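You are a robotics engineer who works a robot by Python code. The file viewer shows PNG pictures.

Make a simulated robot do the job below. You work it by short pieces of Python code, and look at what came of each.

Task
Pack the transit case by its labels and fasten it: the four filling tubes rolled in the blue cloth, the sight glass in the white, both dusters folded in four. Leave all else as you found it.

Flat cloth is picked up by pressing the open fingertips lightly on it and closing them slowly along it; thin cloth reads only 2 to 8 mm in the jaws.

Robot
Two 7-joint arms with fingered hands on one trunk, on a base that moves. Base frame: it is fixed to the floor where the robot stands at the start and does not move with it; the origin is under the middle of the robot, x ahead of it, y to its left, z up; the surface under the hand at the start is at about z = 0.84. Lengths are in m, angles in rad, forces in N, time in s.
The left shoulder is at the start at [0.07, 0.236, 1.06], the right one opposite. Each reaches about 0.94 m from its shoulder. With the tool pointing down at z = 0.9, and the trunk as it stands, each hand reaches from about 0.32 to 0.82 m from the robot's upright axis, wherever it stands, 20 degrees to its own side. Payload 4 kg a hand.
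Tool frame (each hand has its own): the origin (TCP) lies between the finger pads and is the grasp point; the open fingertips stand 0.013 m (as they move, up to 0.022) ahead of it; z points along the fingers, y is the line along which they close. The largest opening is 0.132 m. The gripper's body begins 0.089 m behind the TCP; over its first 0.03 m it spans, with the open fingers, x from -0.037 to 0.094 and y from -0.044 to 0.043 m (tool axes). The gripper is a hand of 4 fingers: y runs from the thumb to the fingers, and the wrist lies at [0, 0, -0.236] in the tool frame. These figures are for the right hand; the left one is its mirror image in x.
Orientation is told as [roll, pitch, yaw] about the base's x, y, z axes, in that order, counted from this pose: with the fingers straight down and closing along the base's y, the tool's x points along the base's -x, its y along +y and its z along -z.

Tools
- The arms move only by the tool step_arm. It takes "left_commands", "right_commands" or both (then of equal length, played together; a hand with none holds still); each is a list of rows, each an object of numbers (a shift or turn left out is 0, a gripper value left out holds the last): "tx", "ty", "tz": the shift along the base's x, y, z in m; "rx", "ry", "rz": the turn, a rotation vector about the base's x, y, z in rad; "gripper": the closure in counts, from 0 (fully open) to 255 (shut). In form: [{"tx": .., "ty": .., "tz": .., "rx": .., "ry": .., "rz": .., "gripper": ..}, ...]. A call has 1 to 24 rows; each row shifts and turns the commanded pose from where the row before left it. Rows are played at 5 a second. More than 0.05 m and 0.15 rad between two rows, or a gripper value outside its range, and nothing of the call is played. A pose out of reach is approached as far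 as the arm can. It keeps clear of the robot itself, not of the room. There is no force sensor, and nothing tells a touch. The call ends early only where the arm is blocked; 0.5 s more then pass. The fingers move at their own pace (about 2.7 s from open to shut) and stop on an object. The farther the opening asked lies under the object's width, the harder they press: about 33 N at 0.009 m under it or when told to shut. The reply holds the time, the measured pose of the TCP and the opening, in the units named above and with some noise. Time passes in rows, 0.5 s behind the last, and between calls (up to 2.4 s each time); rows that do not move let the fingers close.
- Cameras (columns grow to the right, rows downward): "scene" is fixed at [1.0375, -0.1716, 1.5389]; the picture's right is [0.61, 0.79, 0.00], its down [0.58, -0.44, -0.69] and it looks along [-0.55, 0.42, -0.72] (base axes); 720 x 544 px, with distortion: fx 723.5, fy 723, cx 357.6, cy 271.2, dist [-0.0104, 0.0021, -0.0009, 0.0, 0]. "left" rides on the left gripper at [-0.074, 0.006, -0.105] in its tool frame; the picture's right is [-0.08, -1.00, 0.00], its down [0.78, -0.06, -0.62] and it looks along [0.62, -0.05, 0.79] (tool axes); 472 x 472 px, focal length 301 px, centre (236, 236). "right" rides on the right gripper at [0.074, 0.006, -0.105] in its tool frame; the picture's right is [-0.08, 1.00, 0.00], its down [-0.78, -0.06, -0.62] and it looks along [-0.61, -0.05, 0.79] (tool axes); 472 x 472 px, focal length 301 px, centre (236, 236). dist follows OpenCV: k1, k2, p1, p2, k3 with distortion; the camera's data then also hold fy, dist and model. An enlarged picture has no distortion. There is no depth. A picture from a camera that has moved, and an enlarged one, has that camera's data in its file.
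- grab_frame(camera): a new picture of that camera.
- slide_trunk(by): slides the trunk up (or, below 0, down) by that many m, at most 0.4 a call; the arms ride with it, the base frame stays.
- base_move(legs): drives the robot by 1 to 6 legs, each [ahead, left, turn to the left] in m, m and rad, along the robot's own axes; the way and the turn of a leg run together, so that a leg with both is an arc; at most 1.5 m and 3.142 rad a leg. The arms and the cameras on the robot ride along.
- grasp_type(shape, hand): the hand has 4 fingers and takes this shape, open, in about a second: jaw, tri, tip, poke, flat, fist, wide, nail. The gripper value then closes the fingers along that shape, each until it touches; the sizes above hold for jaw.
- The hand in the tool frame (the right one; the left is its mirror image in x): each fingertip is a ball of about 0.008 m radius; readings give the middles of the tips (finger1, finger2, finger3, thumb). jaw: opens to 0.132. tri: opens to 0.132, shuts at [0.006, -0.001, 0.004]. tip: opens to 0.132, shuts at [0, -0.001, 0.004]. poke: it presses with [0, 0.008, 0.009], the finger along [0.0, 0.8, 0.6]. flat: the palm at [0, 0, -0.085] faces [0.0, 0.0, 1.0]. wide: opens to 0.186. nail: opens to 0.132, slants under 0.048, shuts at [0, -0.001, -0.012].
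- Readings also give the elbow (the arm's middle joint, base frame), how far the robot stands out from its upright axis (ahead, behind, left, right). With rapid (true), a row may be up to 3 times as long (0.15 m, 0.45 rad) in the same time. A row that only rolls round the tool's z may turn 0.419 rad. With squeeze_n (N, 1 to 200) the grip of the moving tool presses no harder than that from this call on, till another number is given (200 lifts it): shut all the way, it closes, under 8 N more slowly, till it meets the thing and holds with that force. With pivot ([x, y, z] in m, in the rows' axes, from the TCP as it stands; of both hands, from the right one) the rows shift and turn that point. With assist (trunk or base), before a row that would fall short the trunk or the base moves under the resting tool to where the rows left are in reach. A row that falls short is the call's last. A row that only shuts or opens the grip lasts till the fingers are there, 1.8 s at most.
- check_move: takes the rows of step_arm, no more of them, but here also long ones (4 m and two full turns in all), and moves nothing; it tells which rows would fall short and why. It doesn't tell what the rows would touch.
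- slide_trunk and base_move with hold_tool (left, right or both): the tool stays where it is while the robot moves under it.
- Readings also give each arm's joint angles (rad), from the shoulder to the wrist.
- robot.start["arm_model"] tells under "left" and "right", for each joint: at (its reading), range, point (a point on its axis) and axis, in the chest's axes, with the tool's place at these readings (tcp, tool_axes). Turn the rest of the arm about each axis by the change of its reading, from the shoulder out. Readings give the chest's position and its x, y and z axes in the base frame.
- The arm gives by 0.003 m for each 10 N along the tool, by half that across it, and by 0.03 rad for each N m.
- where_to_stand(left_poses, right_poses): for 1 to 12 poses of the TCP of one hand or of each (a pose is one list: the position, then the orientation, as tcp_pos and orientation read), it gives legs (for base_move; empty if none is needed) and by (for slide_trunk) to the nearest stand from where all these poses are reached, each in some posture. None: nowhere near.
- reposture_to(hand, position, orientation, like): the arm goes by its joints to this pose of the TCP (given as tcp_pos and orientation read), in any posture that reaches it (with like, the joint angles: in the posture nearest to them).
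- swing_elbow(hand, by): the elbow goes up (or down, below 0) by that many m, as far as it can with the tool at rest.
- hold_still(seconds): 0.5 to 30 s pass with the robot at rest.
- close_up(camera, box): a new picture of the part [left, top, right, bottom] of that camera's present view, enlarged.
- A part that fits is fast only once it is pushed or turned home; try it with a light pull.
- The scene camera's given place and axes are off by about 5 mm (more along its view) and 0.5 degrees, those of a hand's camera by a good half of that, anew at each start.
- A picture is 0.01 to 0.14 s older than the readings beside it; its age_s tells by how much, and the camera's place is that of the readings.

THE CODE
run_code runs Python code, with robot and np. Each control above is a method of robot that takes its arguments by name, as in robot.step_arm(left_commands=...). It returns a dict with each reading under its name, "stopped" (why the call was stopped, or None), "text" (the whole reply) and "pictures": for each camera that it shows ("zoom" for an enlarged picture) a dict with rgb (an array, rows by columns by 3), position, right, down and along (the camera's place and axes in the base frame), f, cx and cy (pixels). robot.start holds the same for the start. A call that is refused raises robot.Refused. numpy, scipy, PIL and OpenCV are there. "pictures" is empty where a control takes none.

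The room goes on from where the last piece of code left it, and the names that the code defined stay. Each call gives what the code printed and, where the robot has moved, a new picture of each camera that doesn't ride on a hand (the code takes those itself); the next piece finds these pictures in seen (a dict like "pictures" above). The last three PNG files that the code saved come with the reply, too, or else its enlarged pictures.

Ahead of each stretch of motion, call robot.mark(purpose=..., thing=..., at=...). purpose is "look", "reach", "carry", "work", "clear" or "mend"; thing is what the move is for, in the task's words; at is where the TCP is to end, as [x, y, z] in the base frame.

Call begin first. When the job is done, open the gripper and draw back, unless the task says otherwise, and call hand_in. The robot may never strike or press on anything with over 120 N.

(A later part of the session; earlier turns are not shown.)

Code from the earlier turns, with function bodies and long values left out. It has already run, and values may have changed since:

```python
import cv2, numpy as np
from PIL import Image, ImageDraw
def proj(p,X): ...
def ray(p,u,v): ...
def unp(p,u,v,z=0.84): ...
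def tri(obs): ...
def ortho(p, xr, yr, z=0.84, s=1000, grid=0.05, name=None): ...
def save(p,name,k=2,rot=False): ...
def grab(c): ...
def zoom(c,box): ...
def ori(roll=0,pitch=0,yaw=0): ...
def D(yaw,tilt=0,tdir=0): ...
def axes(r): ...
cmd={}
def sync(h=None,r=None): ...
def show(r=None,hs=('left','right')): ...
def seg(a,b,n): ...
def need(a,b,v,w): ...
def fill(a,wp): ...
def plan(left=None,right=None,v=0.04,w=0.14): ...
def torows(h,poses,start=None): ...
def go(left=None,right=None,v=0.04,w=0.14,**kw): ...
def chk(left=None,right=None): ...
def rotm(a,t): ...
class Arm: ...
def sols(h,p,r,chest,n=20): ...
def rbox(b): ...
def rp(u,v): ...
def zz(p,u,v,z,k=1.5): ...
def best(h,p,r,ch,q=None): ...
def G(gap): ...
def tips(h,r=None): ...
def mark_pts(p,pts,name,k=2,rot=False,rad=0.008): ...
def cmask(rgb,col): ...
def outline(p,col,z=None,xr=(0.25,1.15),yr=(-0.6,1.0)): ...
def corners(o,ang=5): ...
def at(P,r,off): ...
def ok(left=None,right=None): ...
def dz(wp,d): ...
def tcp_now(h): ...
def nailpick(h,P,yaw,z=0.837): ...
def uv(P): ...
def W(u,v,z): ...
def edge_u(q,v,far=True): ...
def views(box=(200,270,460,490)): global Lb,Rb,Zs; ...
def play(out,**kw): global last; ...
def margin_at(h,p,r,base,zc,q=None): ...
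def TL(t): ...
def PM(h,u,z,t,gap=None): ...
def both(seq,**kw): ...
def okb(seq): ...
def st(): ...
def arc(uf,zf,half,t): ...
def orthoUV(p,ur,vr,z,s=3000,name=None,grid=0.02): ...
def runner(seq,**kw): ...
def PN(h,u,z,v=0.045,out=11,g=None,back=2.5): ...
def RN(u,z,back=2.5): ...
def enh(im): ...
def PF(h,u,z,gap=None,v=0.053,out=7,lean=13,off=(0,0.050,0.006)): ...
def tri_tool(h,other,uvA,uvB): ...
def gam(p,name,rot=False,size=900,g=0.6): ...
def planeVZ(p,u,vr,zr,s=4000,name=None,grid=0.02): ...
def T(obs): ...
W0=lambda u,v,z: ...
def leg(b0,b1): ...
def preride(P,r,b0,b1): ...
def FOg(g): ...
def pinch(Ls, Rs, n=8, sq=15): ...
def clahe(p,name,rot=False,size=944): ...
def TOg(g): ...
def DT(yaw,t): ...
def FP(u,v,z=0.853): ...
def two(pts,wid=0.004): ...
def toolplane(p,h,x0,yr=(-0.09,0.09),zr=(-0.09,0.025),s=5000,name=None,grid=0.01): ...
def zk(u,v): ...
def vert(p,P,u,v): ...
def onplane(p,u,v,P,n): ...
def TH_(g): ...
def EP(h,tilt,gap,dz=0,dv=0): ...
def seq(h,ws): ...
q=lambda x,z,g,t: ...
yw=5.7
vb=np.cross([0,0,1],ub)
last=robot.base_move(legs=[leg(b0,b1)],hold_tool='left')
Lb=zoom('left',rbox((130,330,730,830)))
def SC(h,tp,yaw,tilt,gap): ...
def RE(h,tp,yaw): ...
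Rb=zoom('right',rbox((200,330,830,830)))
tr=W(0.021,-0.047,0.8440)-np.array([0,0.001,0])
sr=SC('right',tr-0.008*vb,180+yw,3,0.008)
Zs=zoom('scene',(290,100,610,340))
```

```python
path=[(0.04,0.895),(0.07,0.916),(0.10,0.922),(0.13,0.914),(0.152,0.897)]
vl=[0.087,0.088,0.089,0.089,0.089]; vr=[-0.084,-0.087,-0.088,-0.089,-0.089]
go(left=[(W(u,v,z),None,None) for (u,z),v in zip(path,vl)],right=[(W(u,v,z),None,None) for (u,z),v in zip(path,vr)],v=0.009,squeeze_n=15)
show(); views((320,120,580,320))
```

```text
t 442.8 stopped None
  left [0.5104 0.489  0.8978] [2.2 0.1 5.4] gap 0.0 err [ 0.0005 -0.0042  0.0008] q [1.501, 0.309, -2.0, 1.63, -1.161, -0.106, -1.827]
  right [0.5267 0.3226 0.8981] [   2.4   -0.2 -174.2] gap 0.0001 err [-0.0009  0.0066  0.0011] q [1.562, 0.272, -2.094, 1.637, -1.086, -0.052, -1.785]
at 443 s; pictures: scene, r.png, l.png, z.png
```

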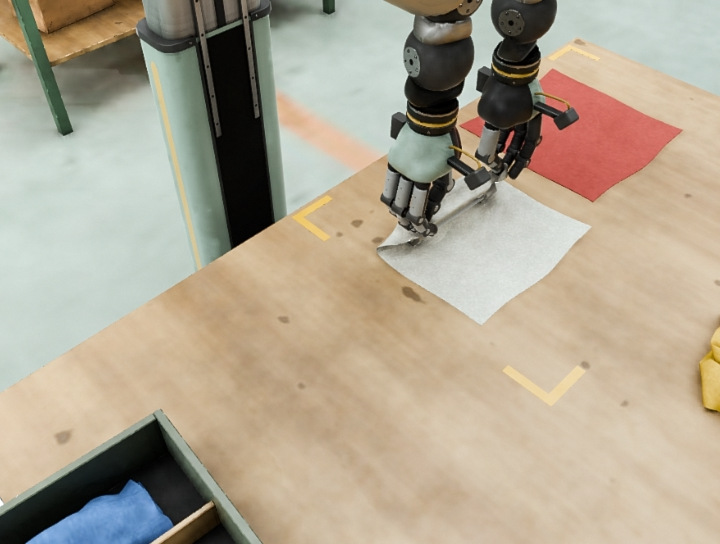

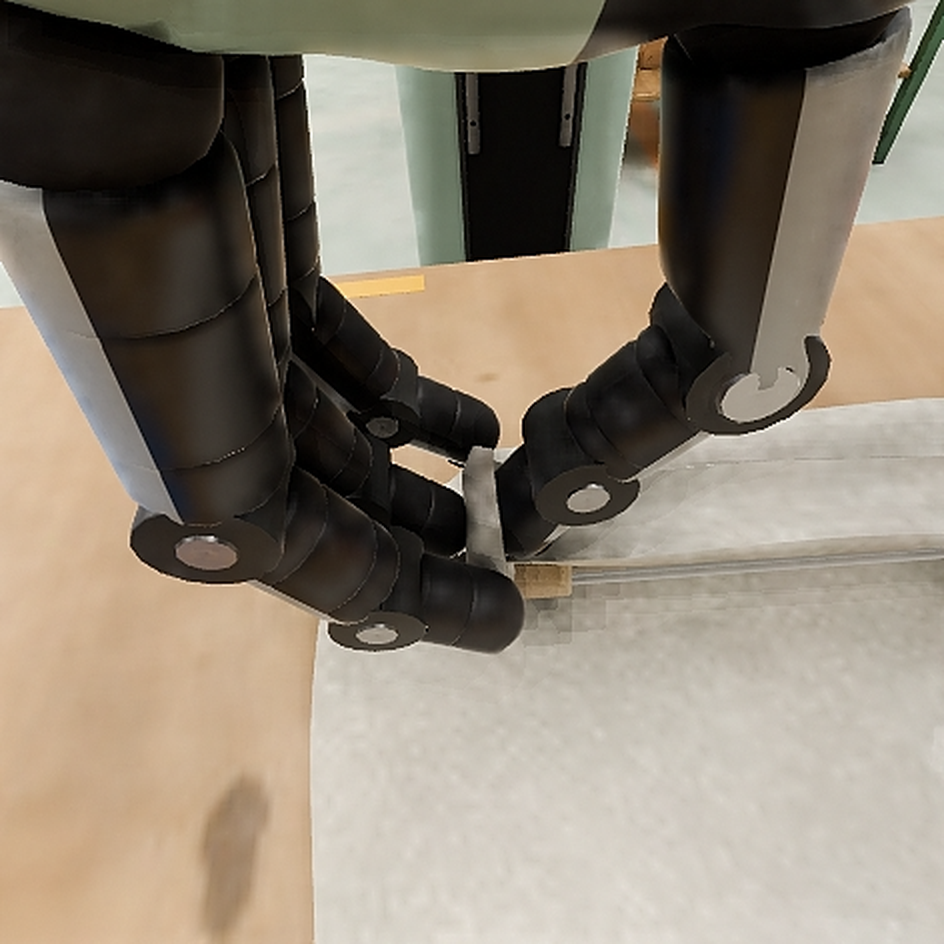

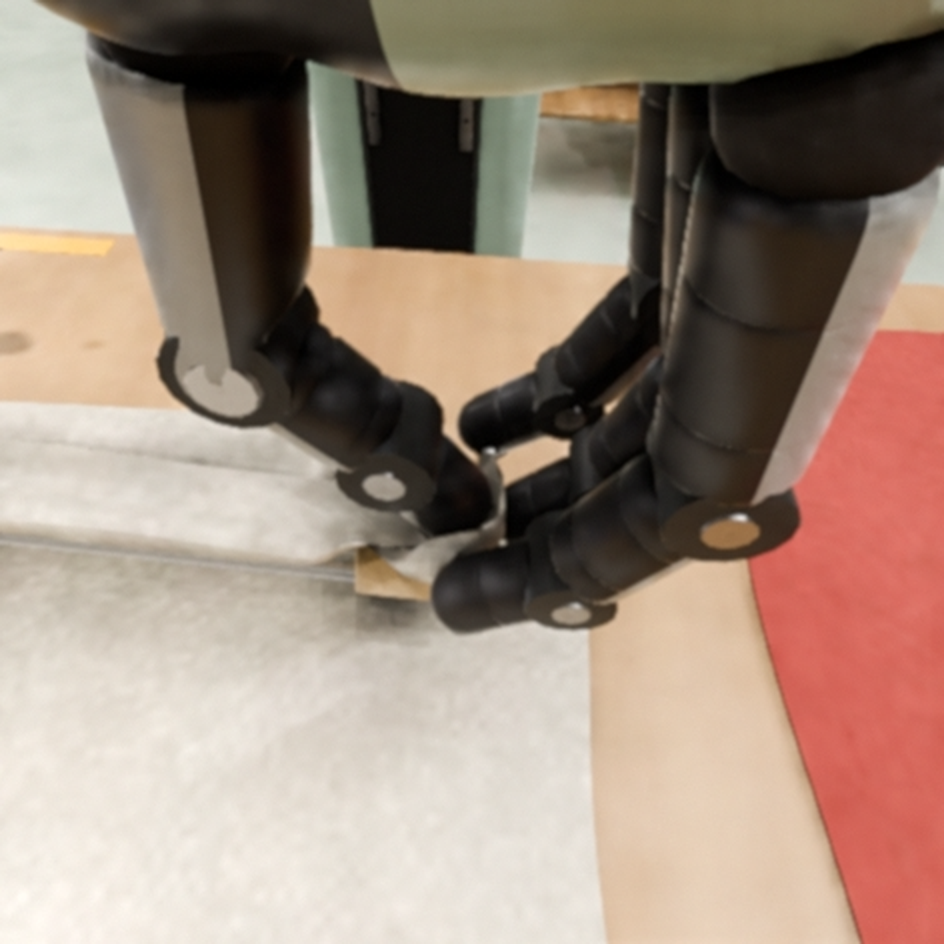

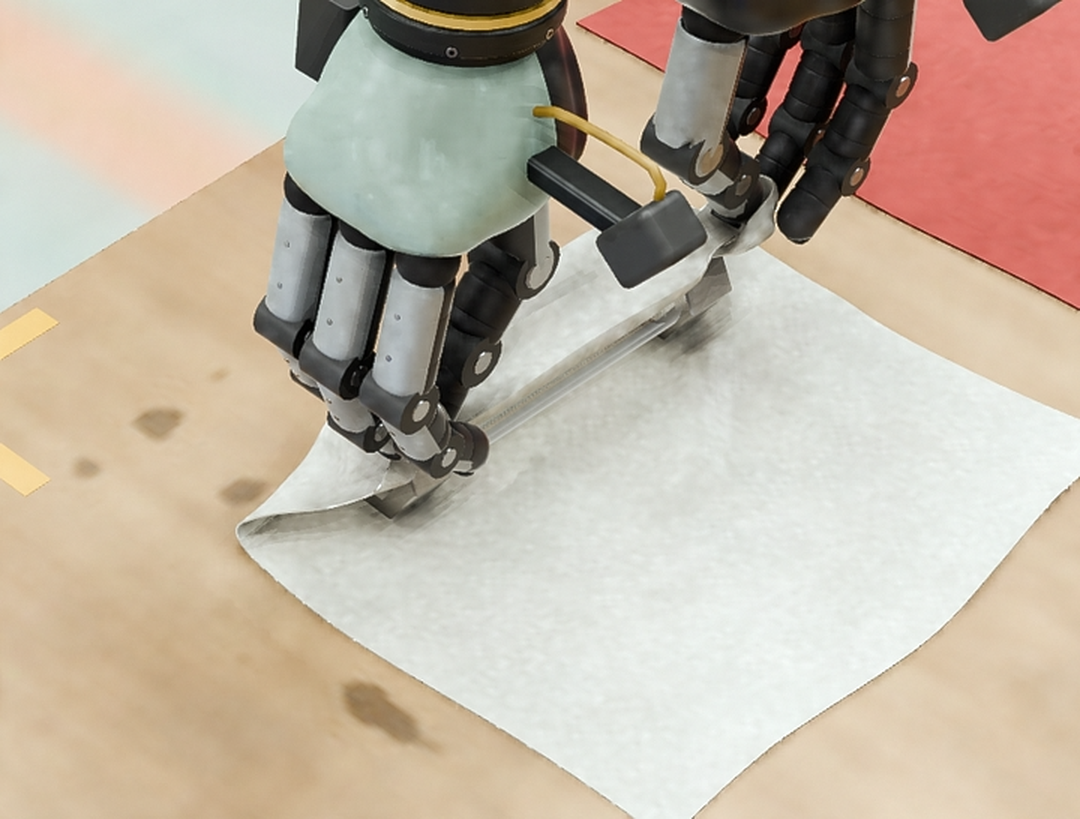

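```python
path=[(0.165,0.889),(0.173,0.874),(0.174,0.863)]
go(left=[(W(u,0.085,z),None,None) for (u,z) in path],right=[(W(u,-0.084,z),None,None) for (u,z) in path],v=0.007,squeeze_n=15)
show(); views((340,150,560,310))
```

```text
t 444.9 stopped None
  left [0.5319 0.4917 0.8651] [ 2.6 -0.1  5.6] gap 0.0 err [-0.0003  0.0003  0.0021] q [1.443, 0.255, -2.033, 1.463, -1.107, -0.091, -1.92]
  right [0.5515 0.3281 0.8727] [   1.7   -0.5 -174.5] gap 0.0001 err [0.0025 0.0049 0.0097] q [1.51, 0.225, -2.114, 1.471, -1.042, -0.009, -1.88]
at 445 s; pictures: scene, r.png, l.png, z.png
```

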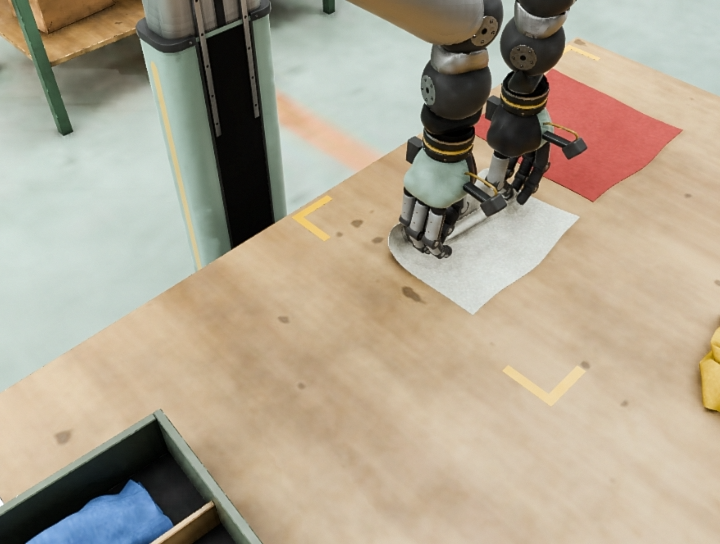

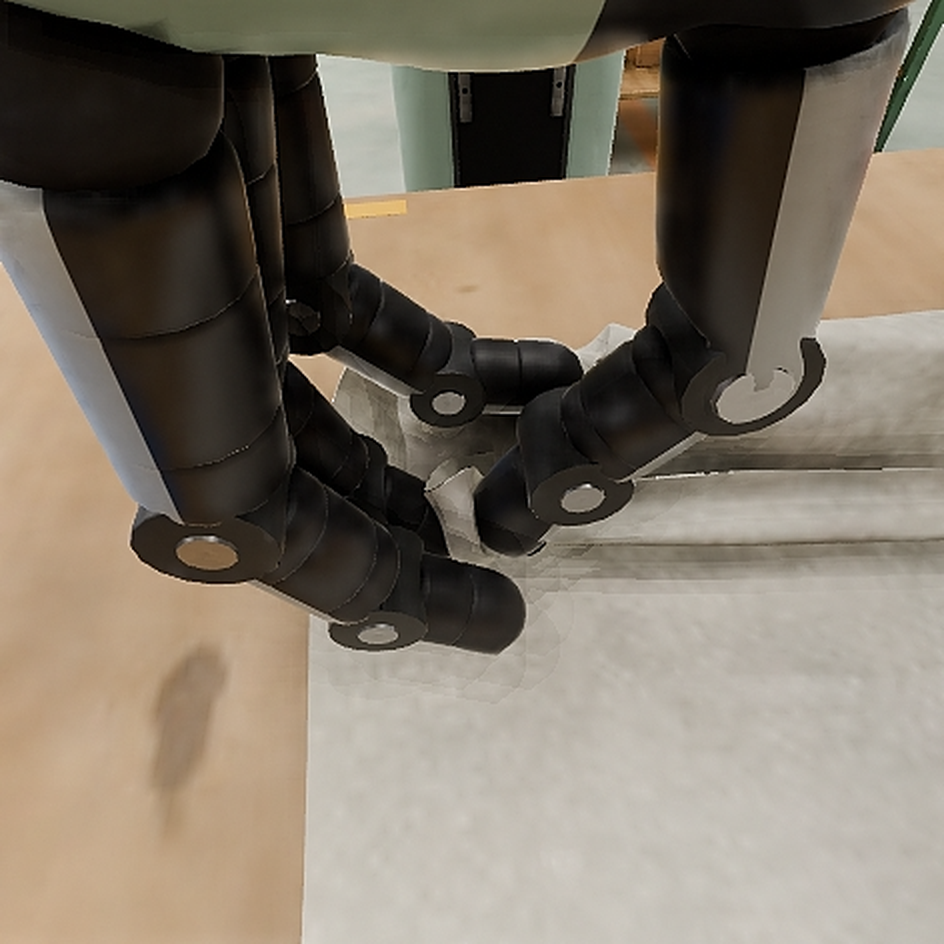

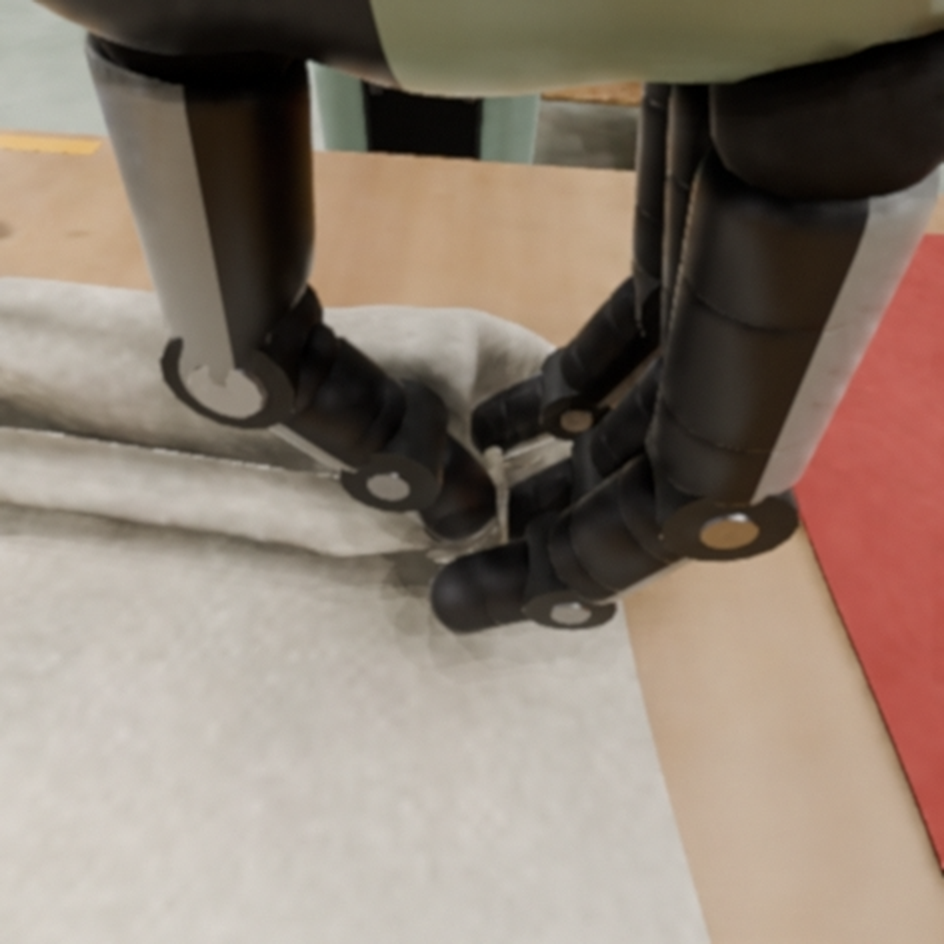

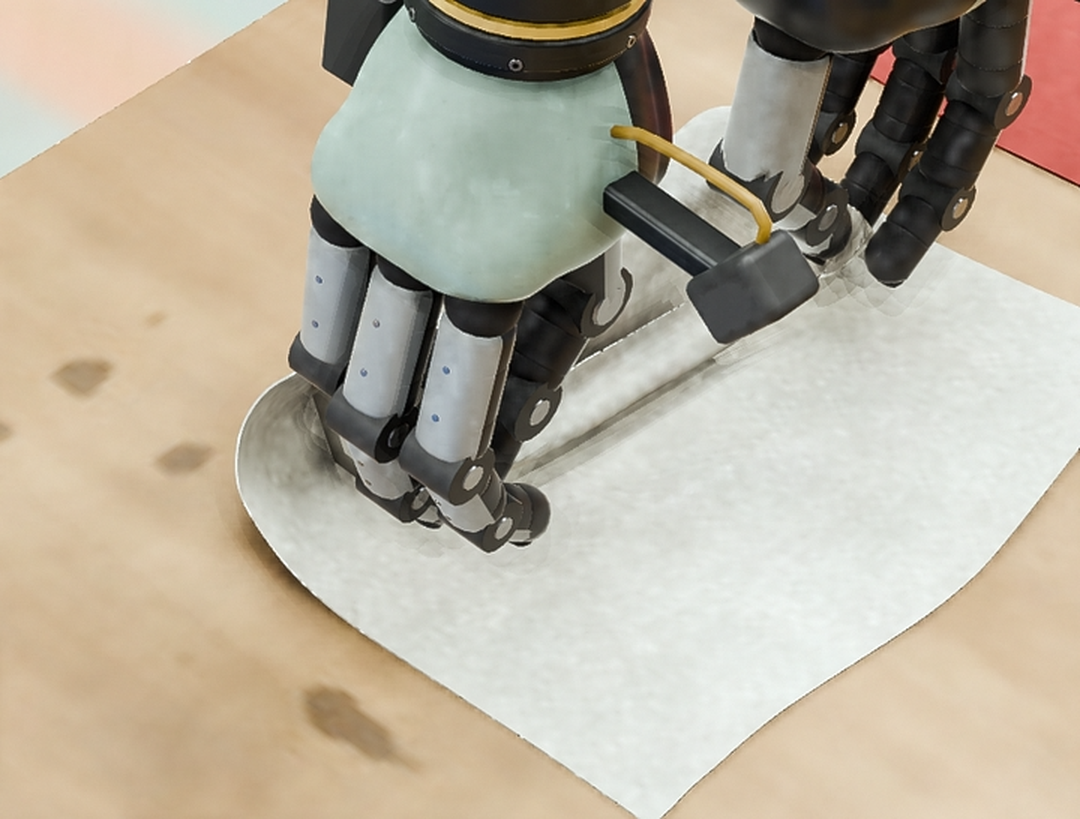

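```python
robot.mark(purpose='clear',thing='white cloth',at=list(W(0.19,0.11,0.92)))
rl=cmd['left'][1]; rr=cmd['right'][1]
o={'left':seq('left',[((W(0.175,0.086,0.864),rl,G(0.008)),1),((W(0.176,0.096,0.865),rl,G(0.026)),4),((W(0.176,0.098,0.866),rl,G(0.03)),2),((W(0.19,0.108,0.91),rl,G(0.04)),4)]),
   'right':seq('right',[((W(0.176,-0.085,0.871),rr,G(0.008)),1),((W(0.177,-0.097,0.871),rr,G(0.026)),4),((W(0.177,-0.099,0.871),rr,G(0.03)),2),((W(0.19,-0.11,0.91),rr,G(0.04)),4)])}
play(o,squeeze_n=15)
show(); views((350,150,600,330))
```

```text
t 447.7 stopped None
  left [0.5452 0.5154 0.9104] [ 2.9 -0.2  5.6] gap 0.0381 err [-0.0006 -0.0004  0.0004] q [1.529, 0.328, -2.005, 1.531, -1.164, -0.044, -1.934]
  right [0.569  0.2996 0.9089] [   3.     0.  -174.5] gap 0.0375 err [ 0.0015  0.0007 -0.0011] q [1.595, 0.286, -2.128, 1.536, -1.07, 0.023, -1.89]
at 448 s; pictures: scene, r.png, l.png, z.png
```

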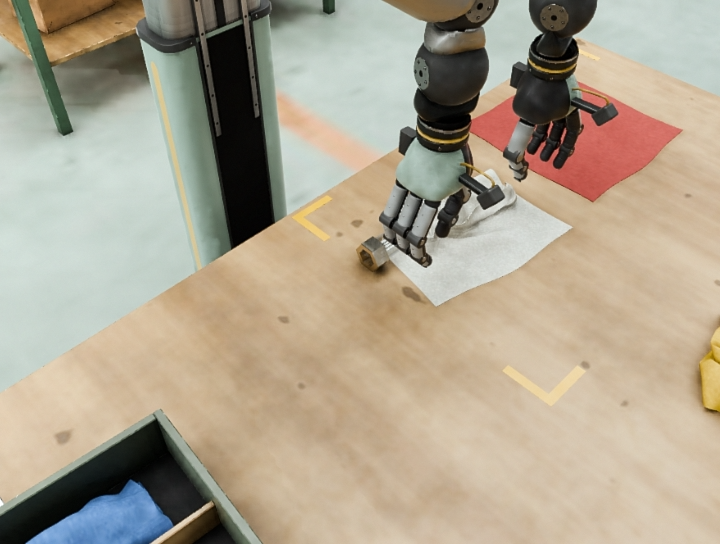

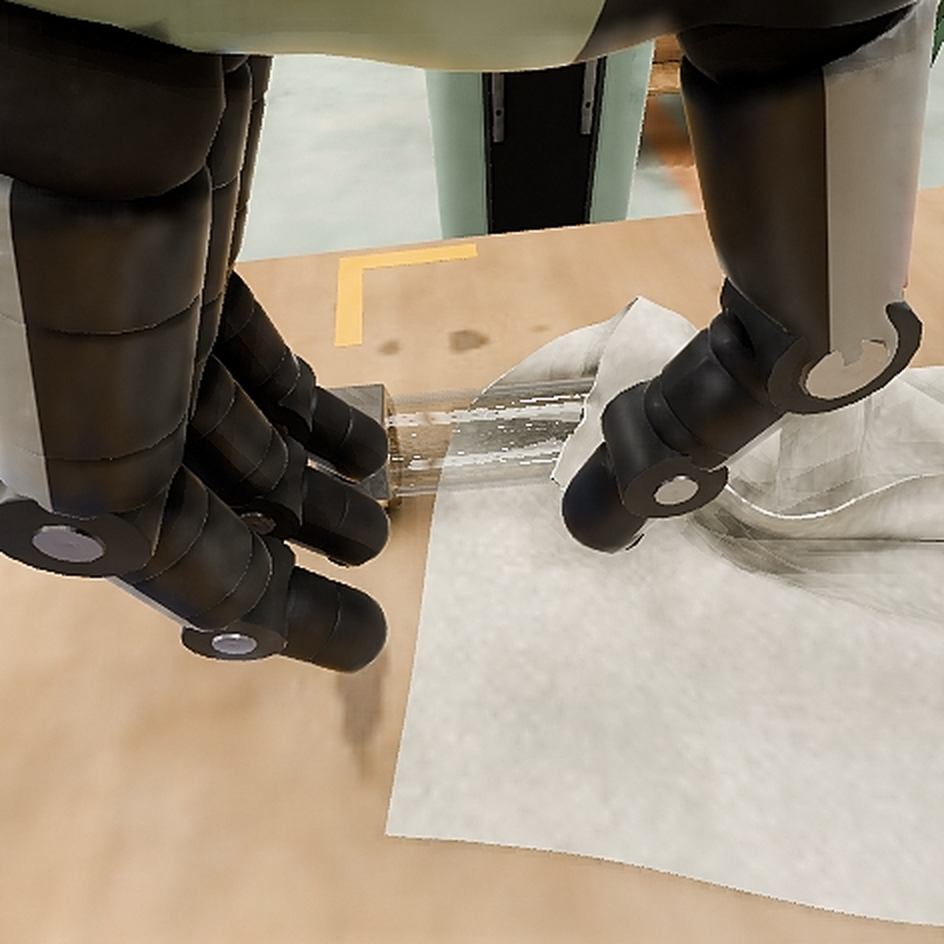

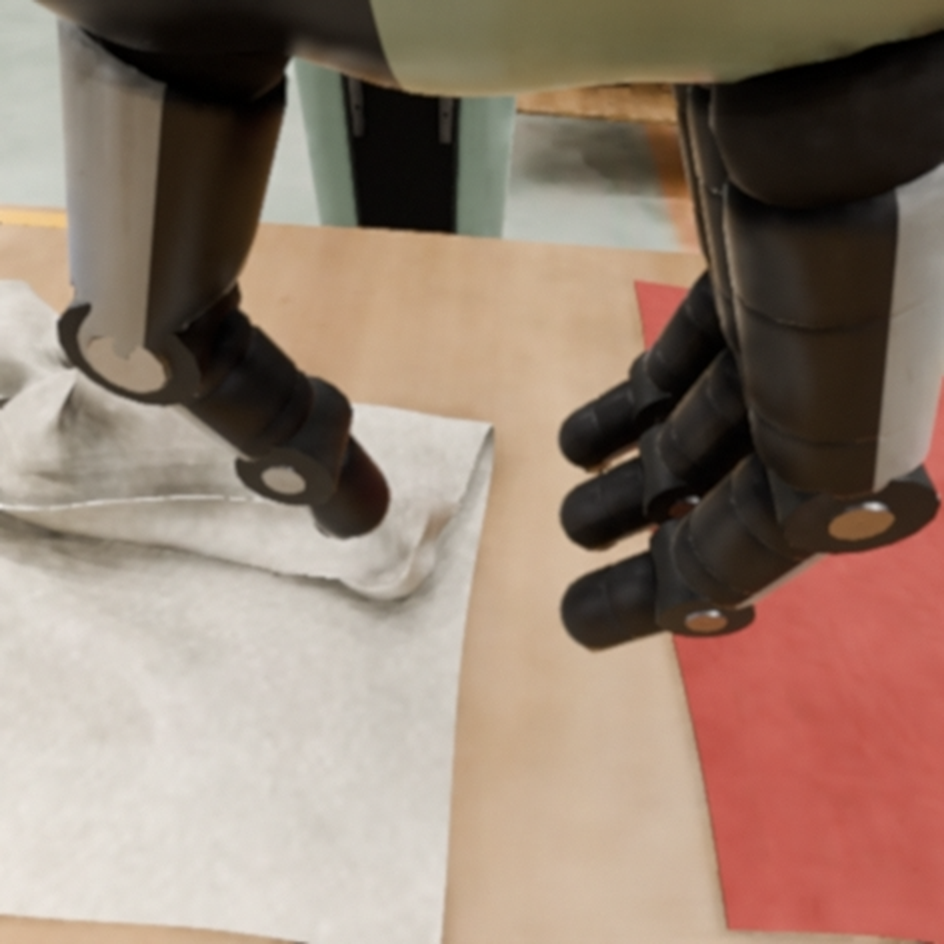

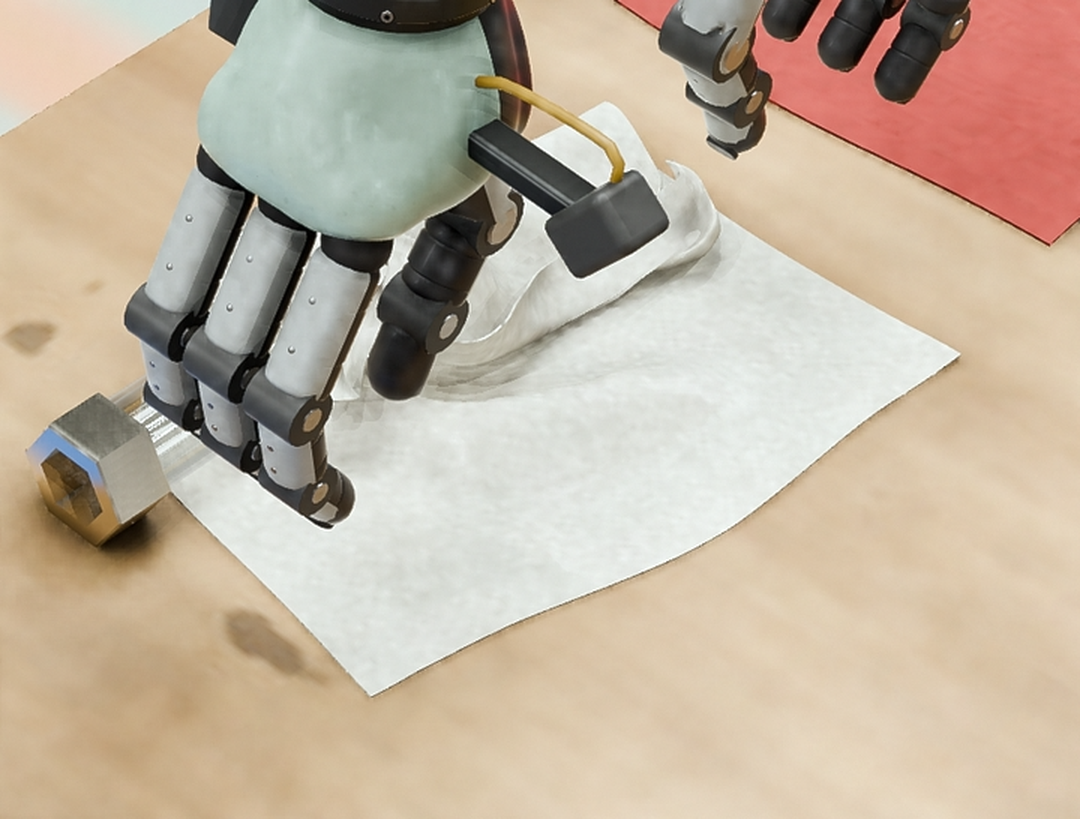

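```python
orthoUV(Rb,(0.04,0.32),(-0.2,0.06),0.842,s=3500,name='r.png',grid=0.02); orthoUV(Lb,(0.04,0.32),(-0.08,0.18),0.842,s=3500,name='l.png',grid=0.02)
print(uv(np.mean([zz(Zs,*p_,0.876) for p_ in [(97,394),(141,422),(103,455),(53,424)]],0)))
print([uv(zz(Zs,*p_,0.839)).round(4) for p_ in [(371,695),(959,354),(170,492)]])
a=zoom('right',rbox((300,250,944,650))); gam(a,'z.png',True,size=1100,g=1.2)
```

```text
[ 0.1269 -0.1448]
[array([ 0.2379, -0.1389]), array([0.2694, 0.1113]), array([ 0.1375, -0.123 ])]
at 448 s; pictures: r.png, l.png, z.png
```

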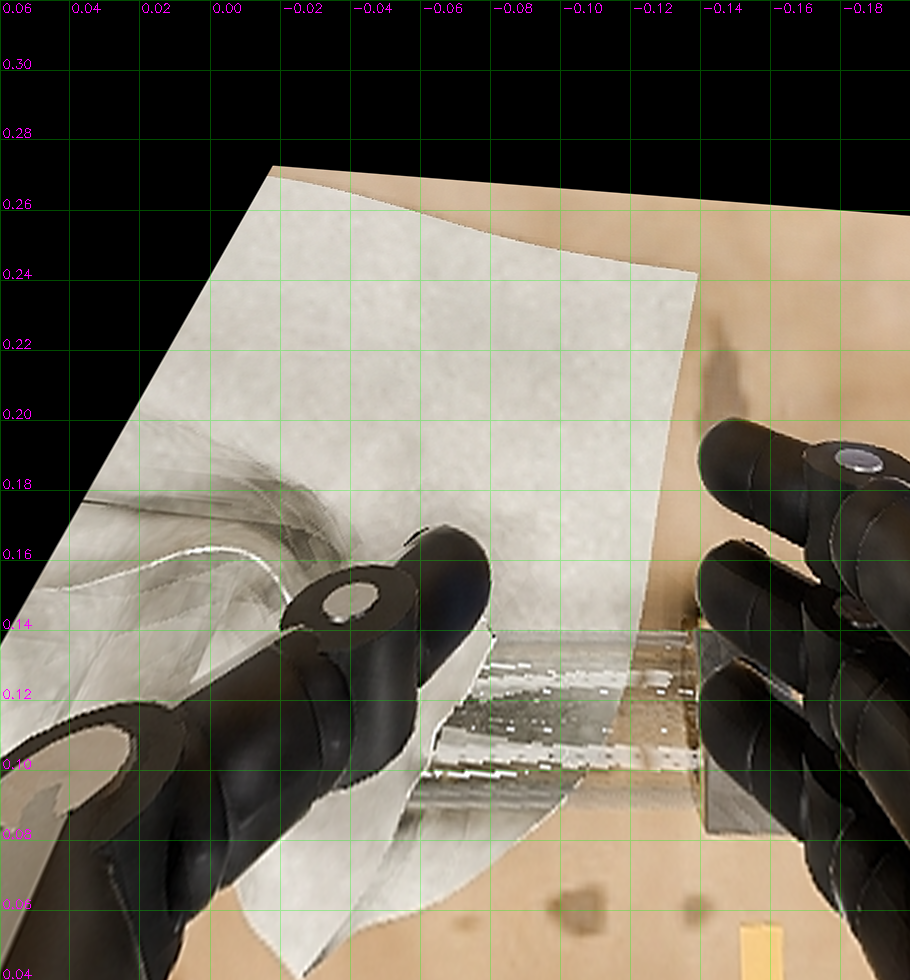

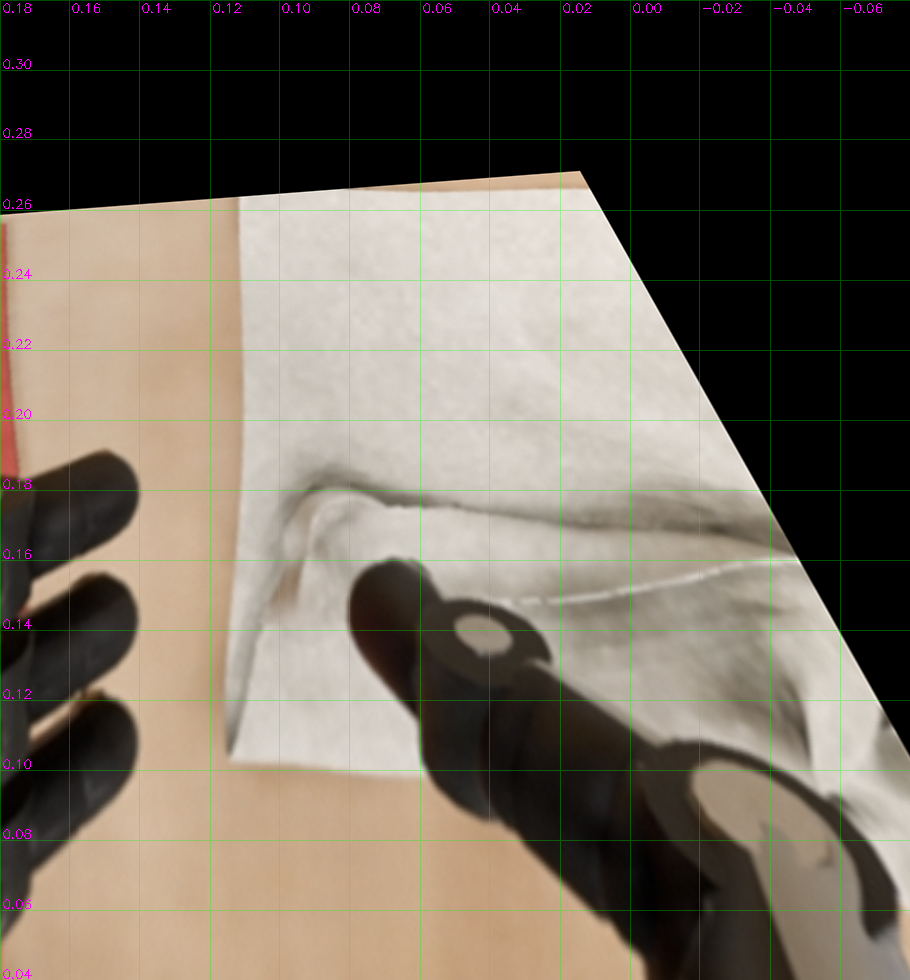

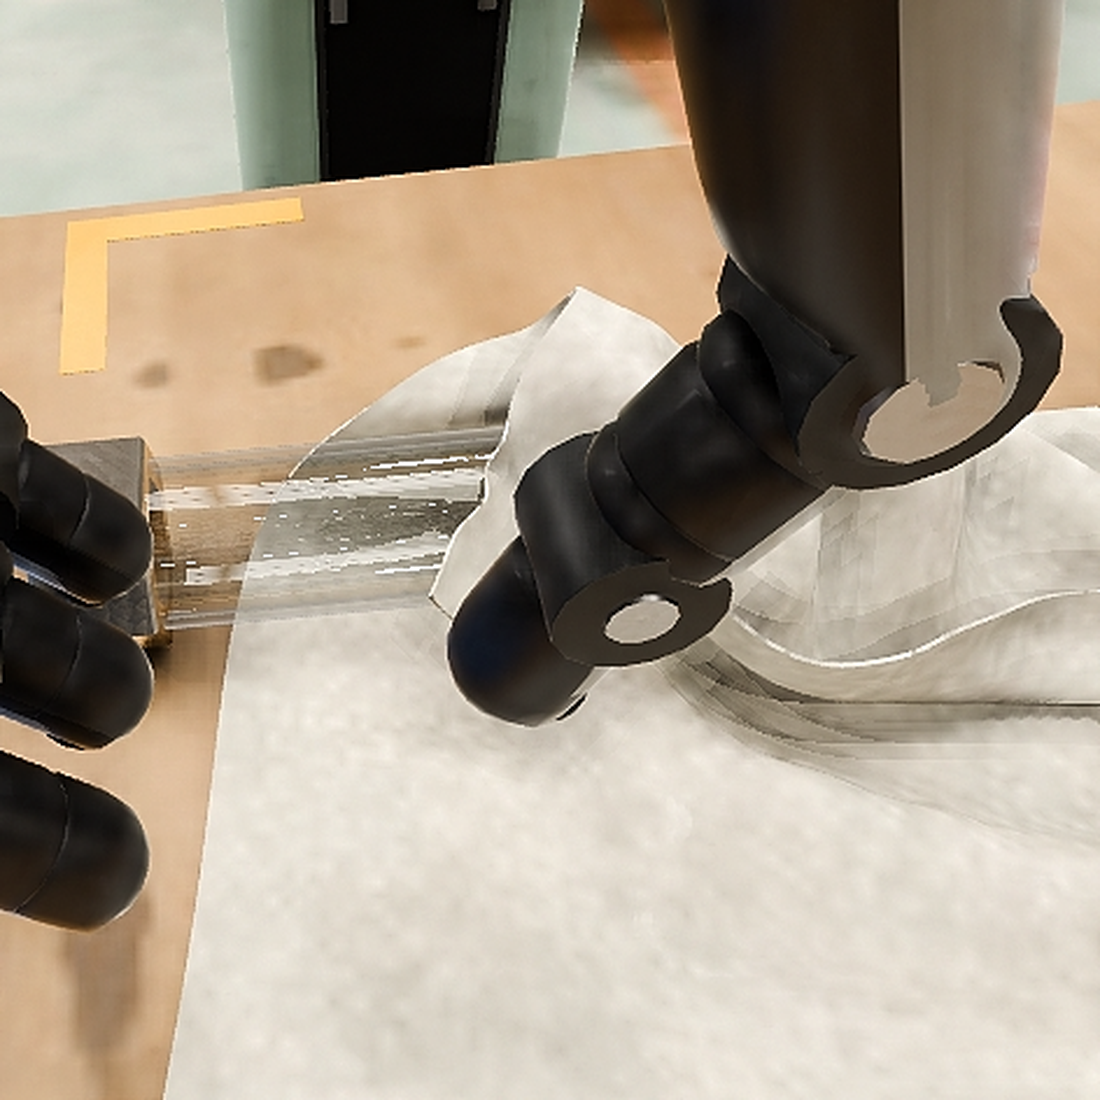

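```python
Za=zoom('scene',(465,160,545,230)); gam(Za,'z.png',size=900,g=1.8)
Zb=zoom('left',rbox((230,390,530,650))); gam(Zb,'l.png',True,size=900,g=1.6)
Zc=zoom('right',rbox((450,270,800,600))); gam(Zc,'r.png',True,size=900,g=1.8)
print(Za['rgb'].shape,Zb['rgb'].shape,Zc['rgb'].shape)
```

```text
(546, 720, 3) (472, 472, 3) (472, 472, 3)
at 448 s; pictures: z.png, l.png, r.png
```

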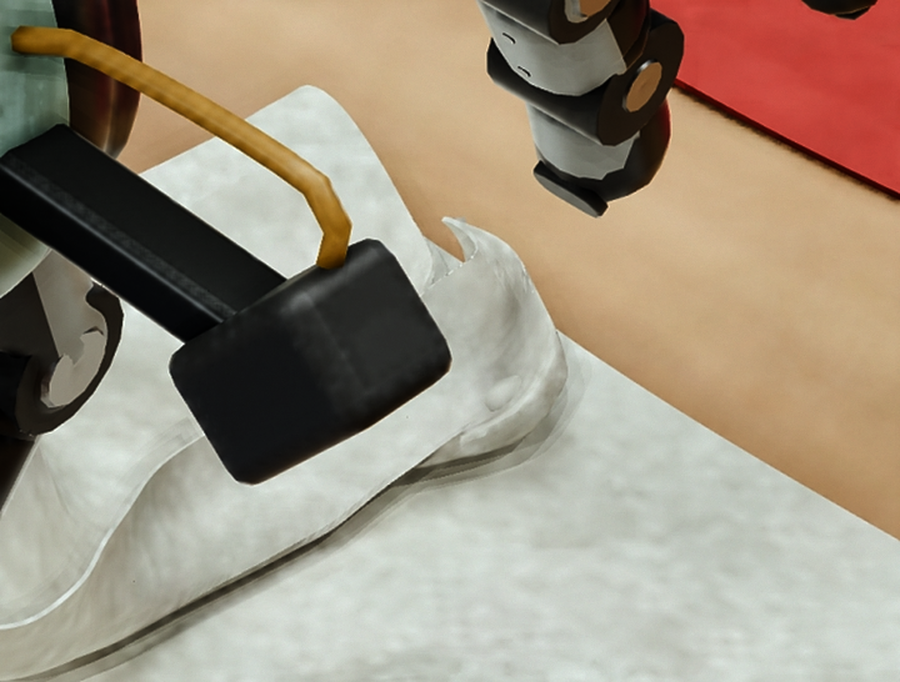

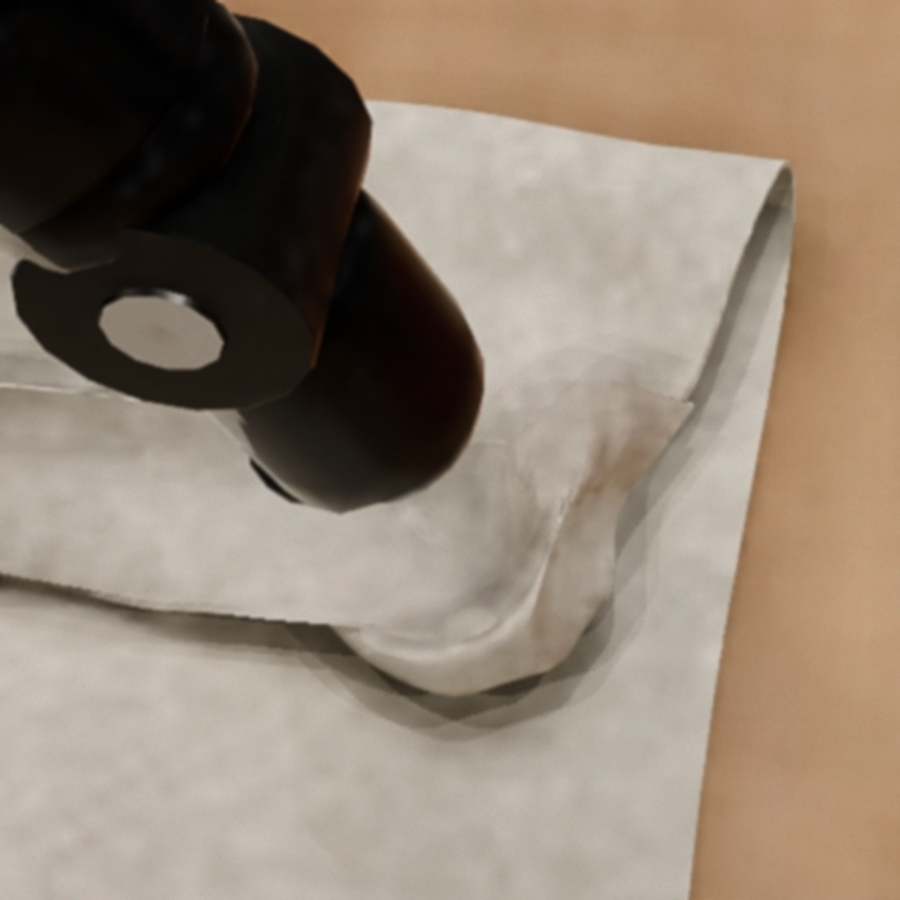

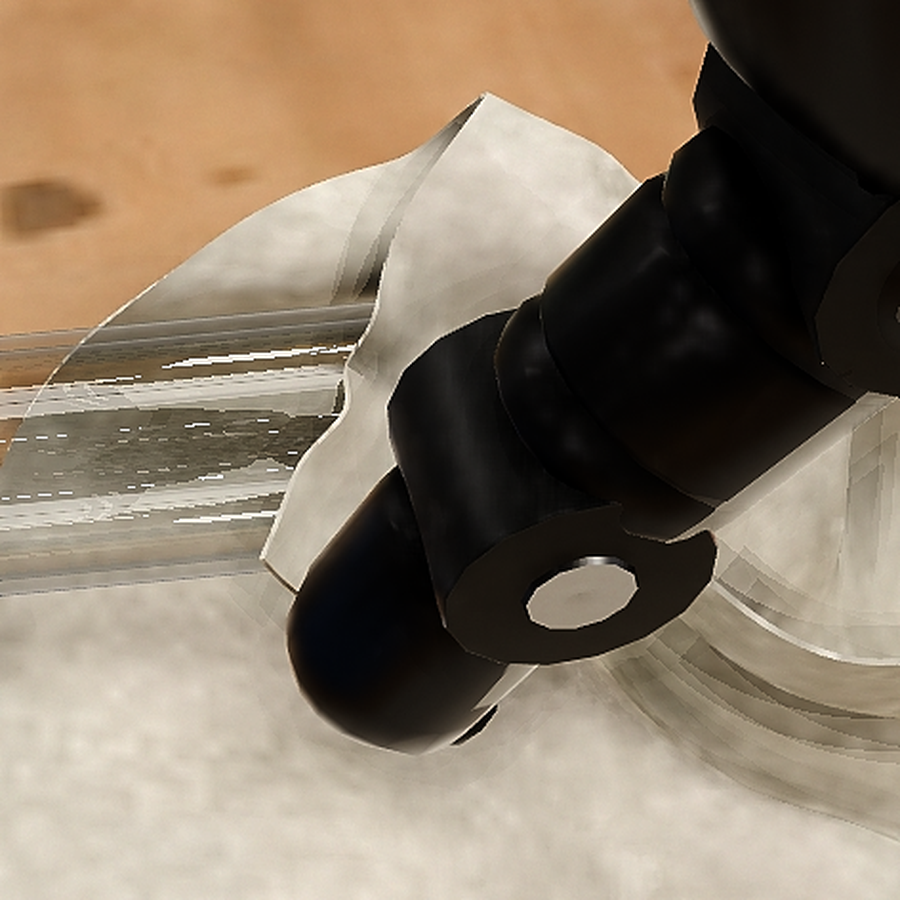

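```python
kz=900/720; kh=900/472
def hp(u,v,k=kh): return (472-u/k,472-v/k)
T([(Za,443/kz,219/kz),(Zb,*hp(692,403))])
T([(Za,500/kz,392/kz),(Zb,*hp(470,622))])
T([(Za,430/kz,468/kz),(Zb,*hp(345,632))])
T([(Za,310/kz,88/kz),(Zb,*hp(785,162))])
T([(Za,525/kz,275/kz),(Zb,*hp(590,470))])
for z in (0.86,0.87,0.88): print(z,uv(unp(Zc,*hp(262,557),z)).round(4),uv(unp(Zc,*hp(345,410),z)).round(4),uv(unp(Zc,*hp(485,95),z)).round(4))
Zd=zoom('scene',(400,200,480,270)); gam(Zd,'z.png',size=900,g=1.8)
Ze=zoom('left',rbox((0,260,240,560))); gam(Ze,'l.png',True,size=900,g=1.6)
```

```text
[0.505  0.5095 0.8513] [0.1487 0.1058] [0.0001 0.0001]
[0.5346 0.4918 0.8468] [0.1764 0.0852] [0.0008 0.0008]
[0.5352 0.4778 0.8399] [0.1756 0.0712] [0.001 0.001]
[0.4706 0.5142 0.8538] [0.115  0.1138] [0.0011 0.0011]
[0.5249 0.5023 0.8603] [0.1679 0.0966] [0.0031 0.0031]
0.86 [ 0.1506 -0.0844] [ 0.1277 -0.0697] [ 0.0641 -0.0351]
0.87 [ 0.1581 -0.0862] [ 0.1367 -0.0724] [ 0.0772 -0.0401]
0.88 [ 0.1656 -0.0879] [ 0.1457 -0.0751] [ 0.0904 -0.045 ]
at 448 s; pictures: z.png, l.png
```

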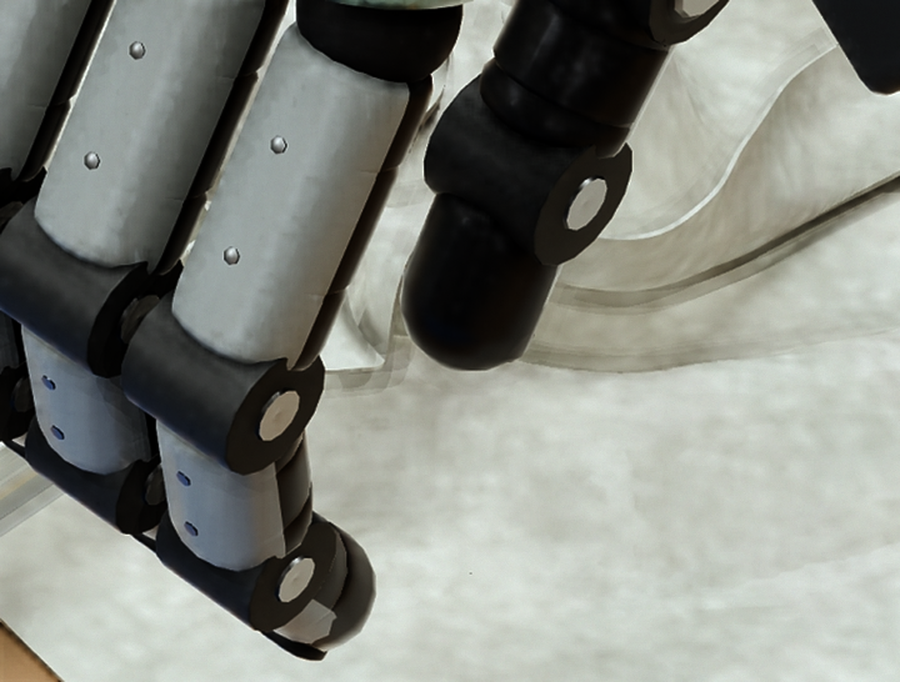

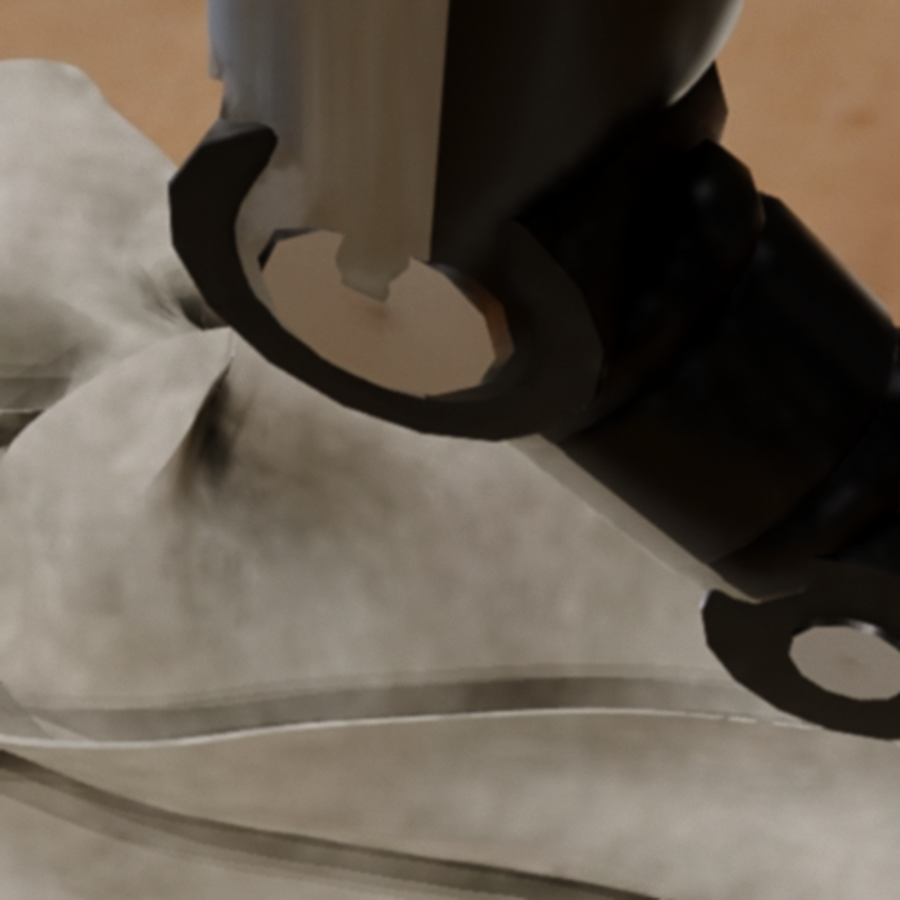

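```python
T([(Zd,386/kz,363/kz),(Zc,*hp(262,557))])
# hem edge points by epipolar search: intersect scene rays with heights and reproject in hand cams
def epi(pA,u,v,pB,name,zs=(0.84,0.85,0.86,0.87,0.88),g=1.6):
    im=Image.fromarray(np.clip((pB['rgb'][::-1,::-1]/255.)**g*255,0,255).astype(np.uint8)).resize((944,944),Image.LANCZOS); im=np.array(im)
    for (uu,vv) in zip(u,v):
        for z in zs:
            X=unp(pA,uu,vv,z); q=proj(pB,X); c=(int((472-q[0])*2),int((472-q[1])*2))
            cv2.circle(im,c,3,(255,0,0),-1); cv2.putText(im,'%.2f'%z,(c[0]+5,c[1]),0,0.4,(0,0,255),1)
    Image.fromarray(im).save(name)
us=np.array([620,715,790])/kz; vs=np.array([238,190,85])/kz
epi(Zd,us,vs,Rb,'r.png'); epi(Zd,us,vs,Lb,'l.png')
for u_,v_ in zip(us,vs): print([uv(unp(Zd,u_,v_,z)).round(3) for z in (0.85,0.86,0.87)])
```

```text
[0.5568 0.3167 0.8945] [ 0.1812 -0.0912] [0.0038 0.0038]
[array([ 0.162, -0.013]), array([ 0.168, -0.022]), array([ 0.175, -0.031])]
[array([0.164, 0.005]), array([ 0.171, -0.005]), array([ 0.177, -0.014])]
[array([0.157, 0.03 ]), array([0.163, 0.021]), array([0.17 , 0.011])]
at 448 s; pictures: r.png, l.png
```

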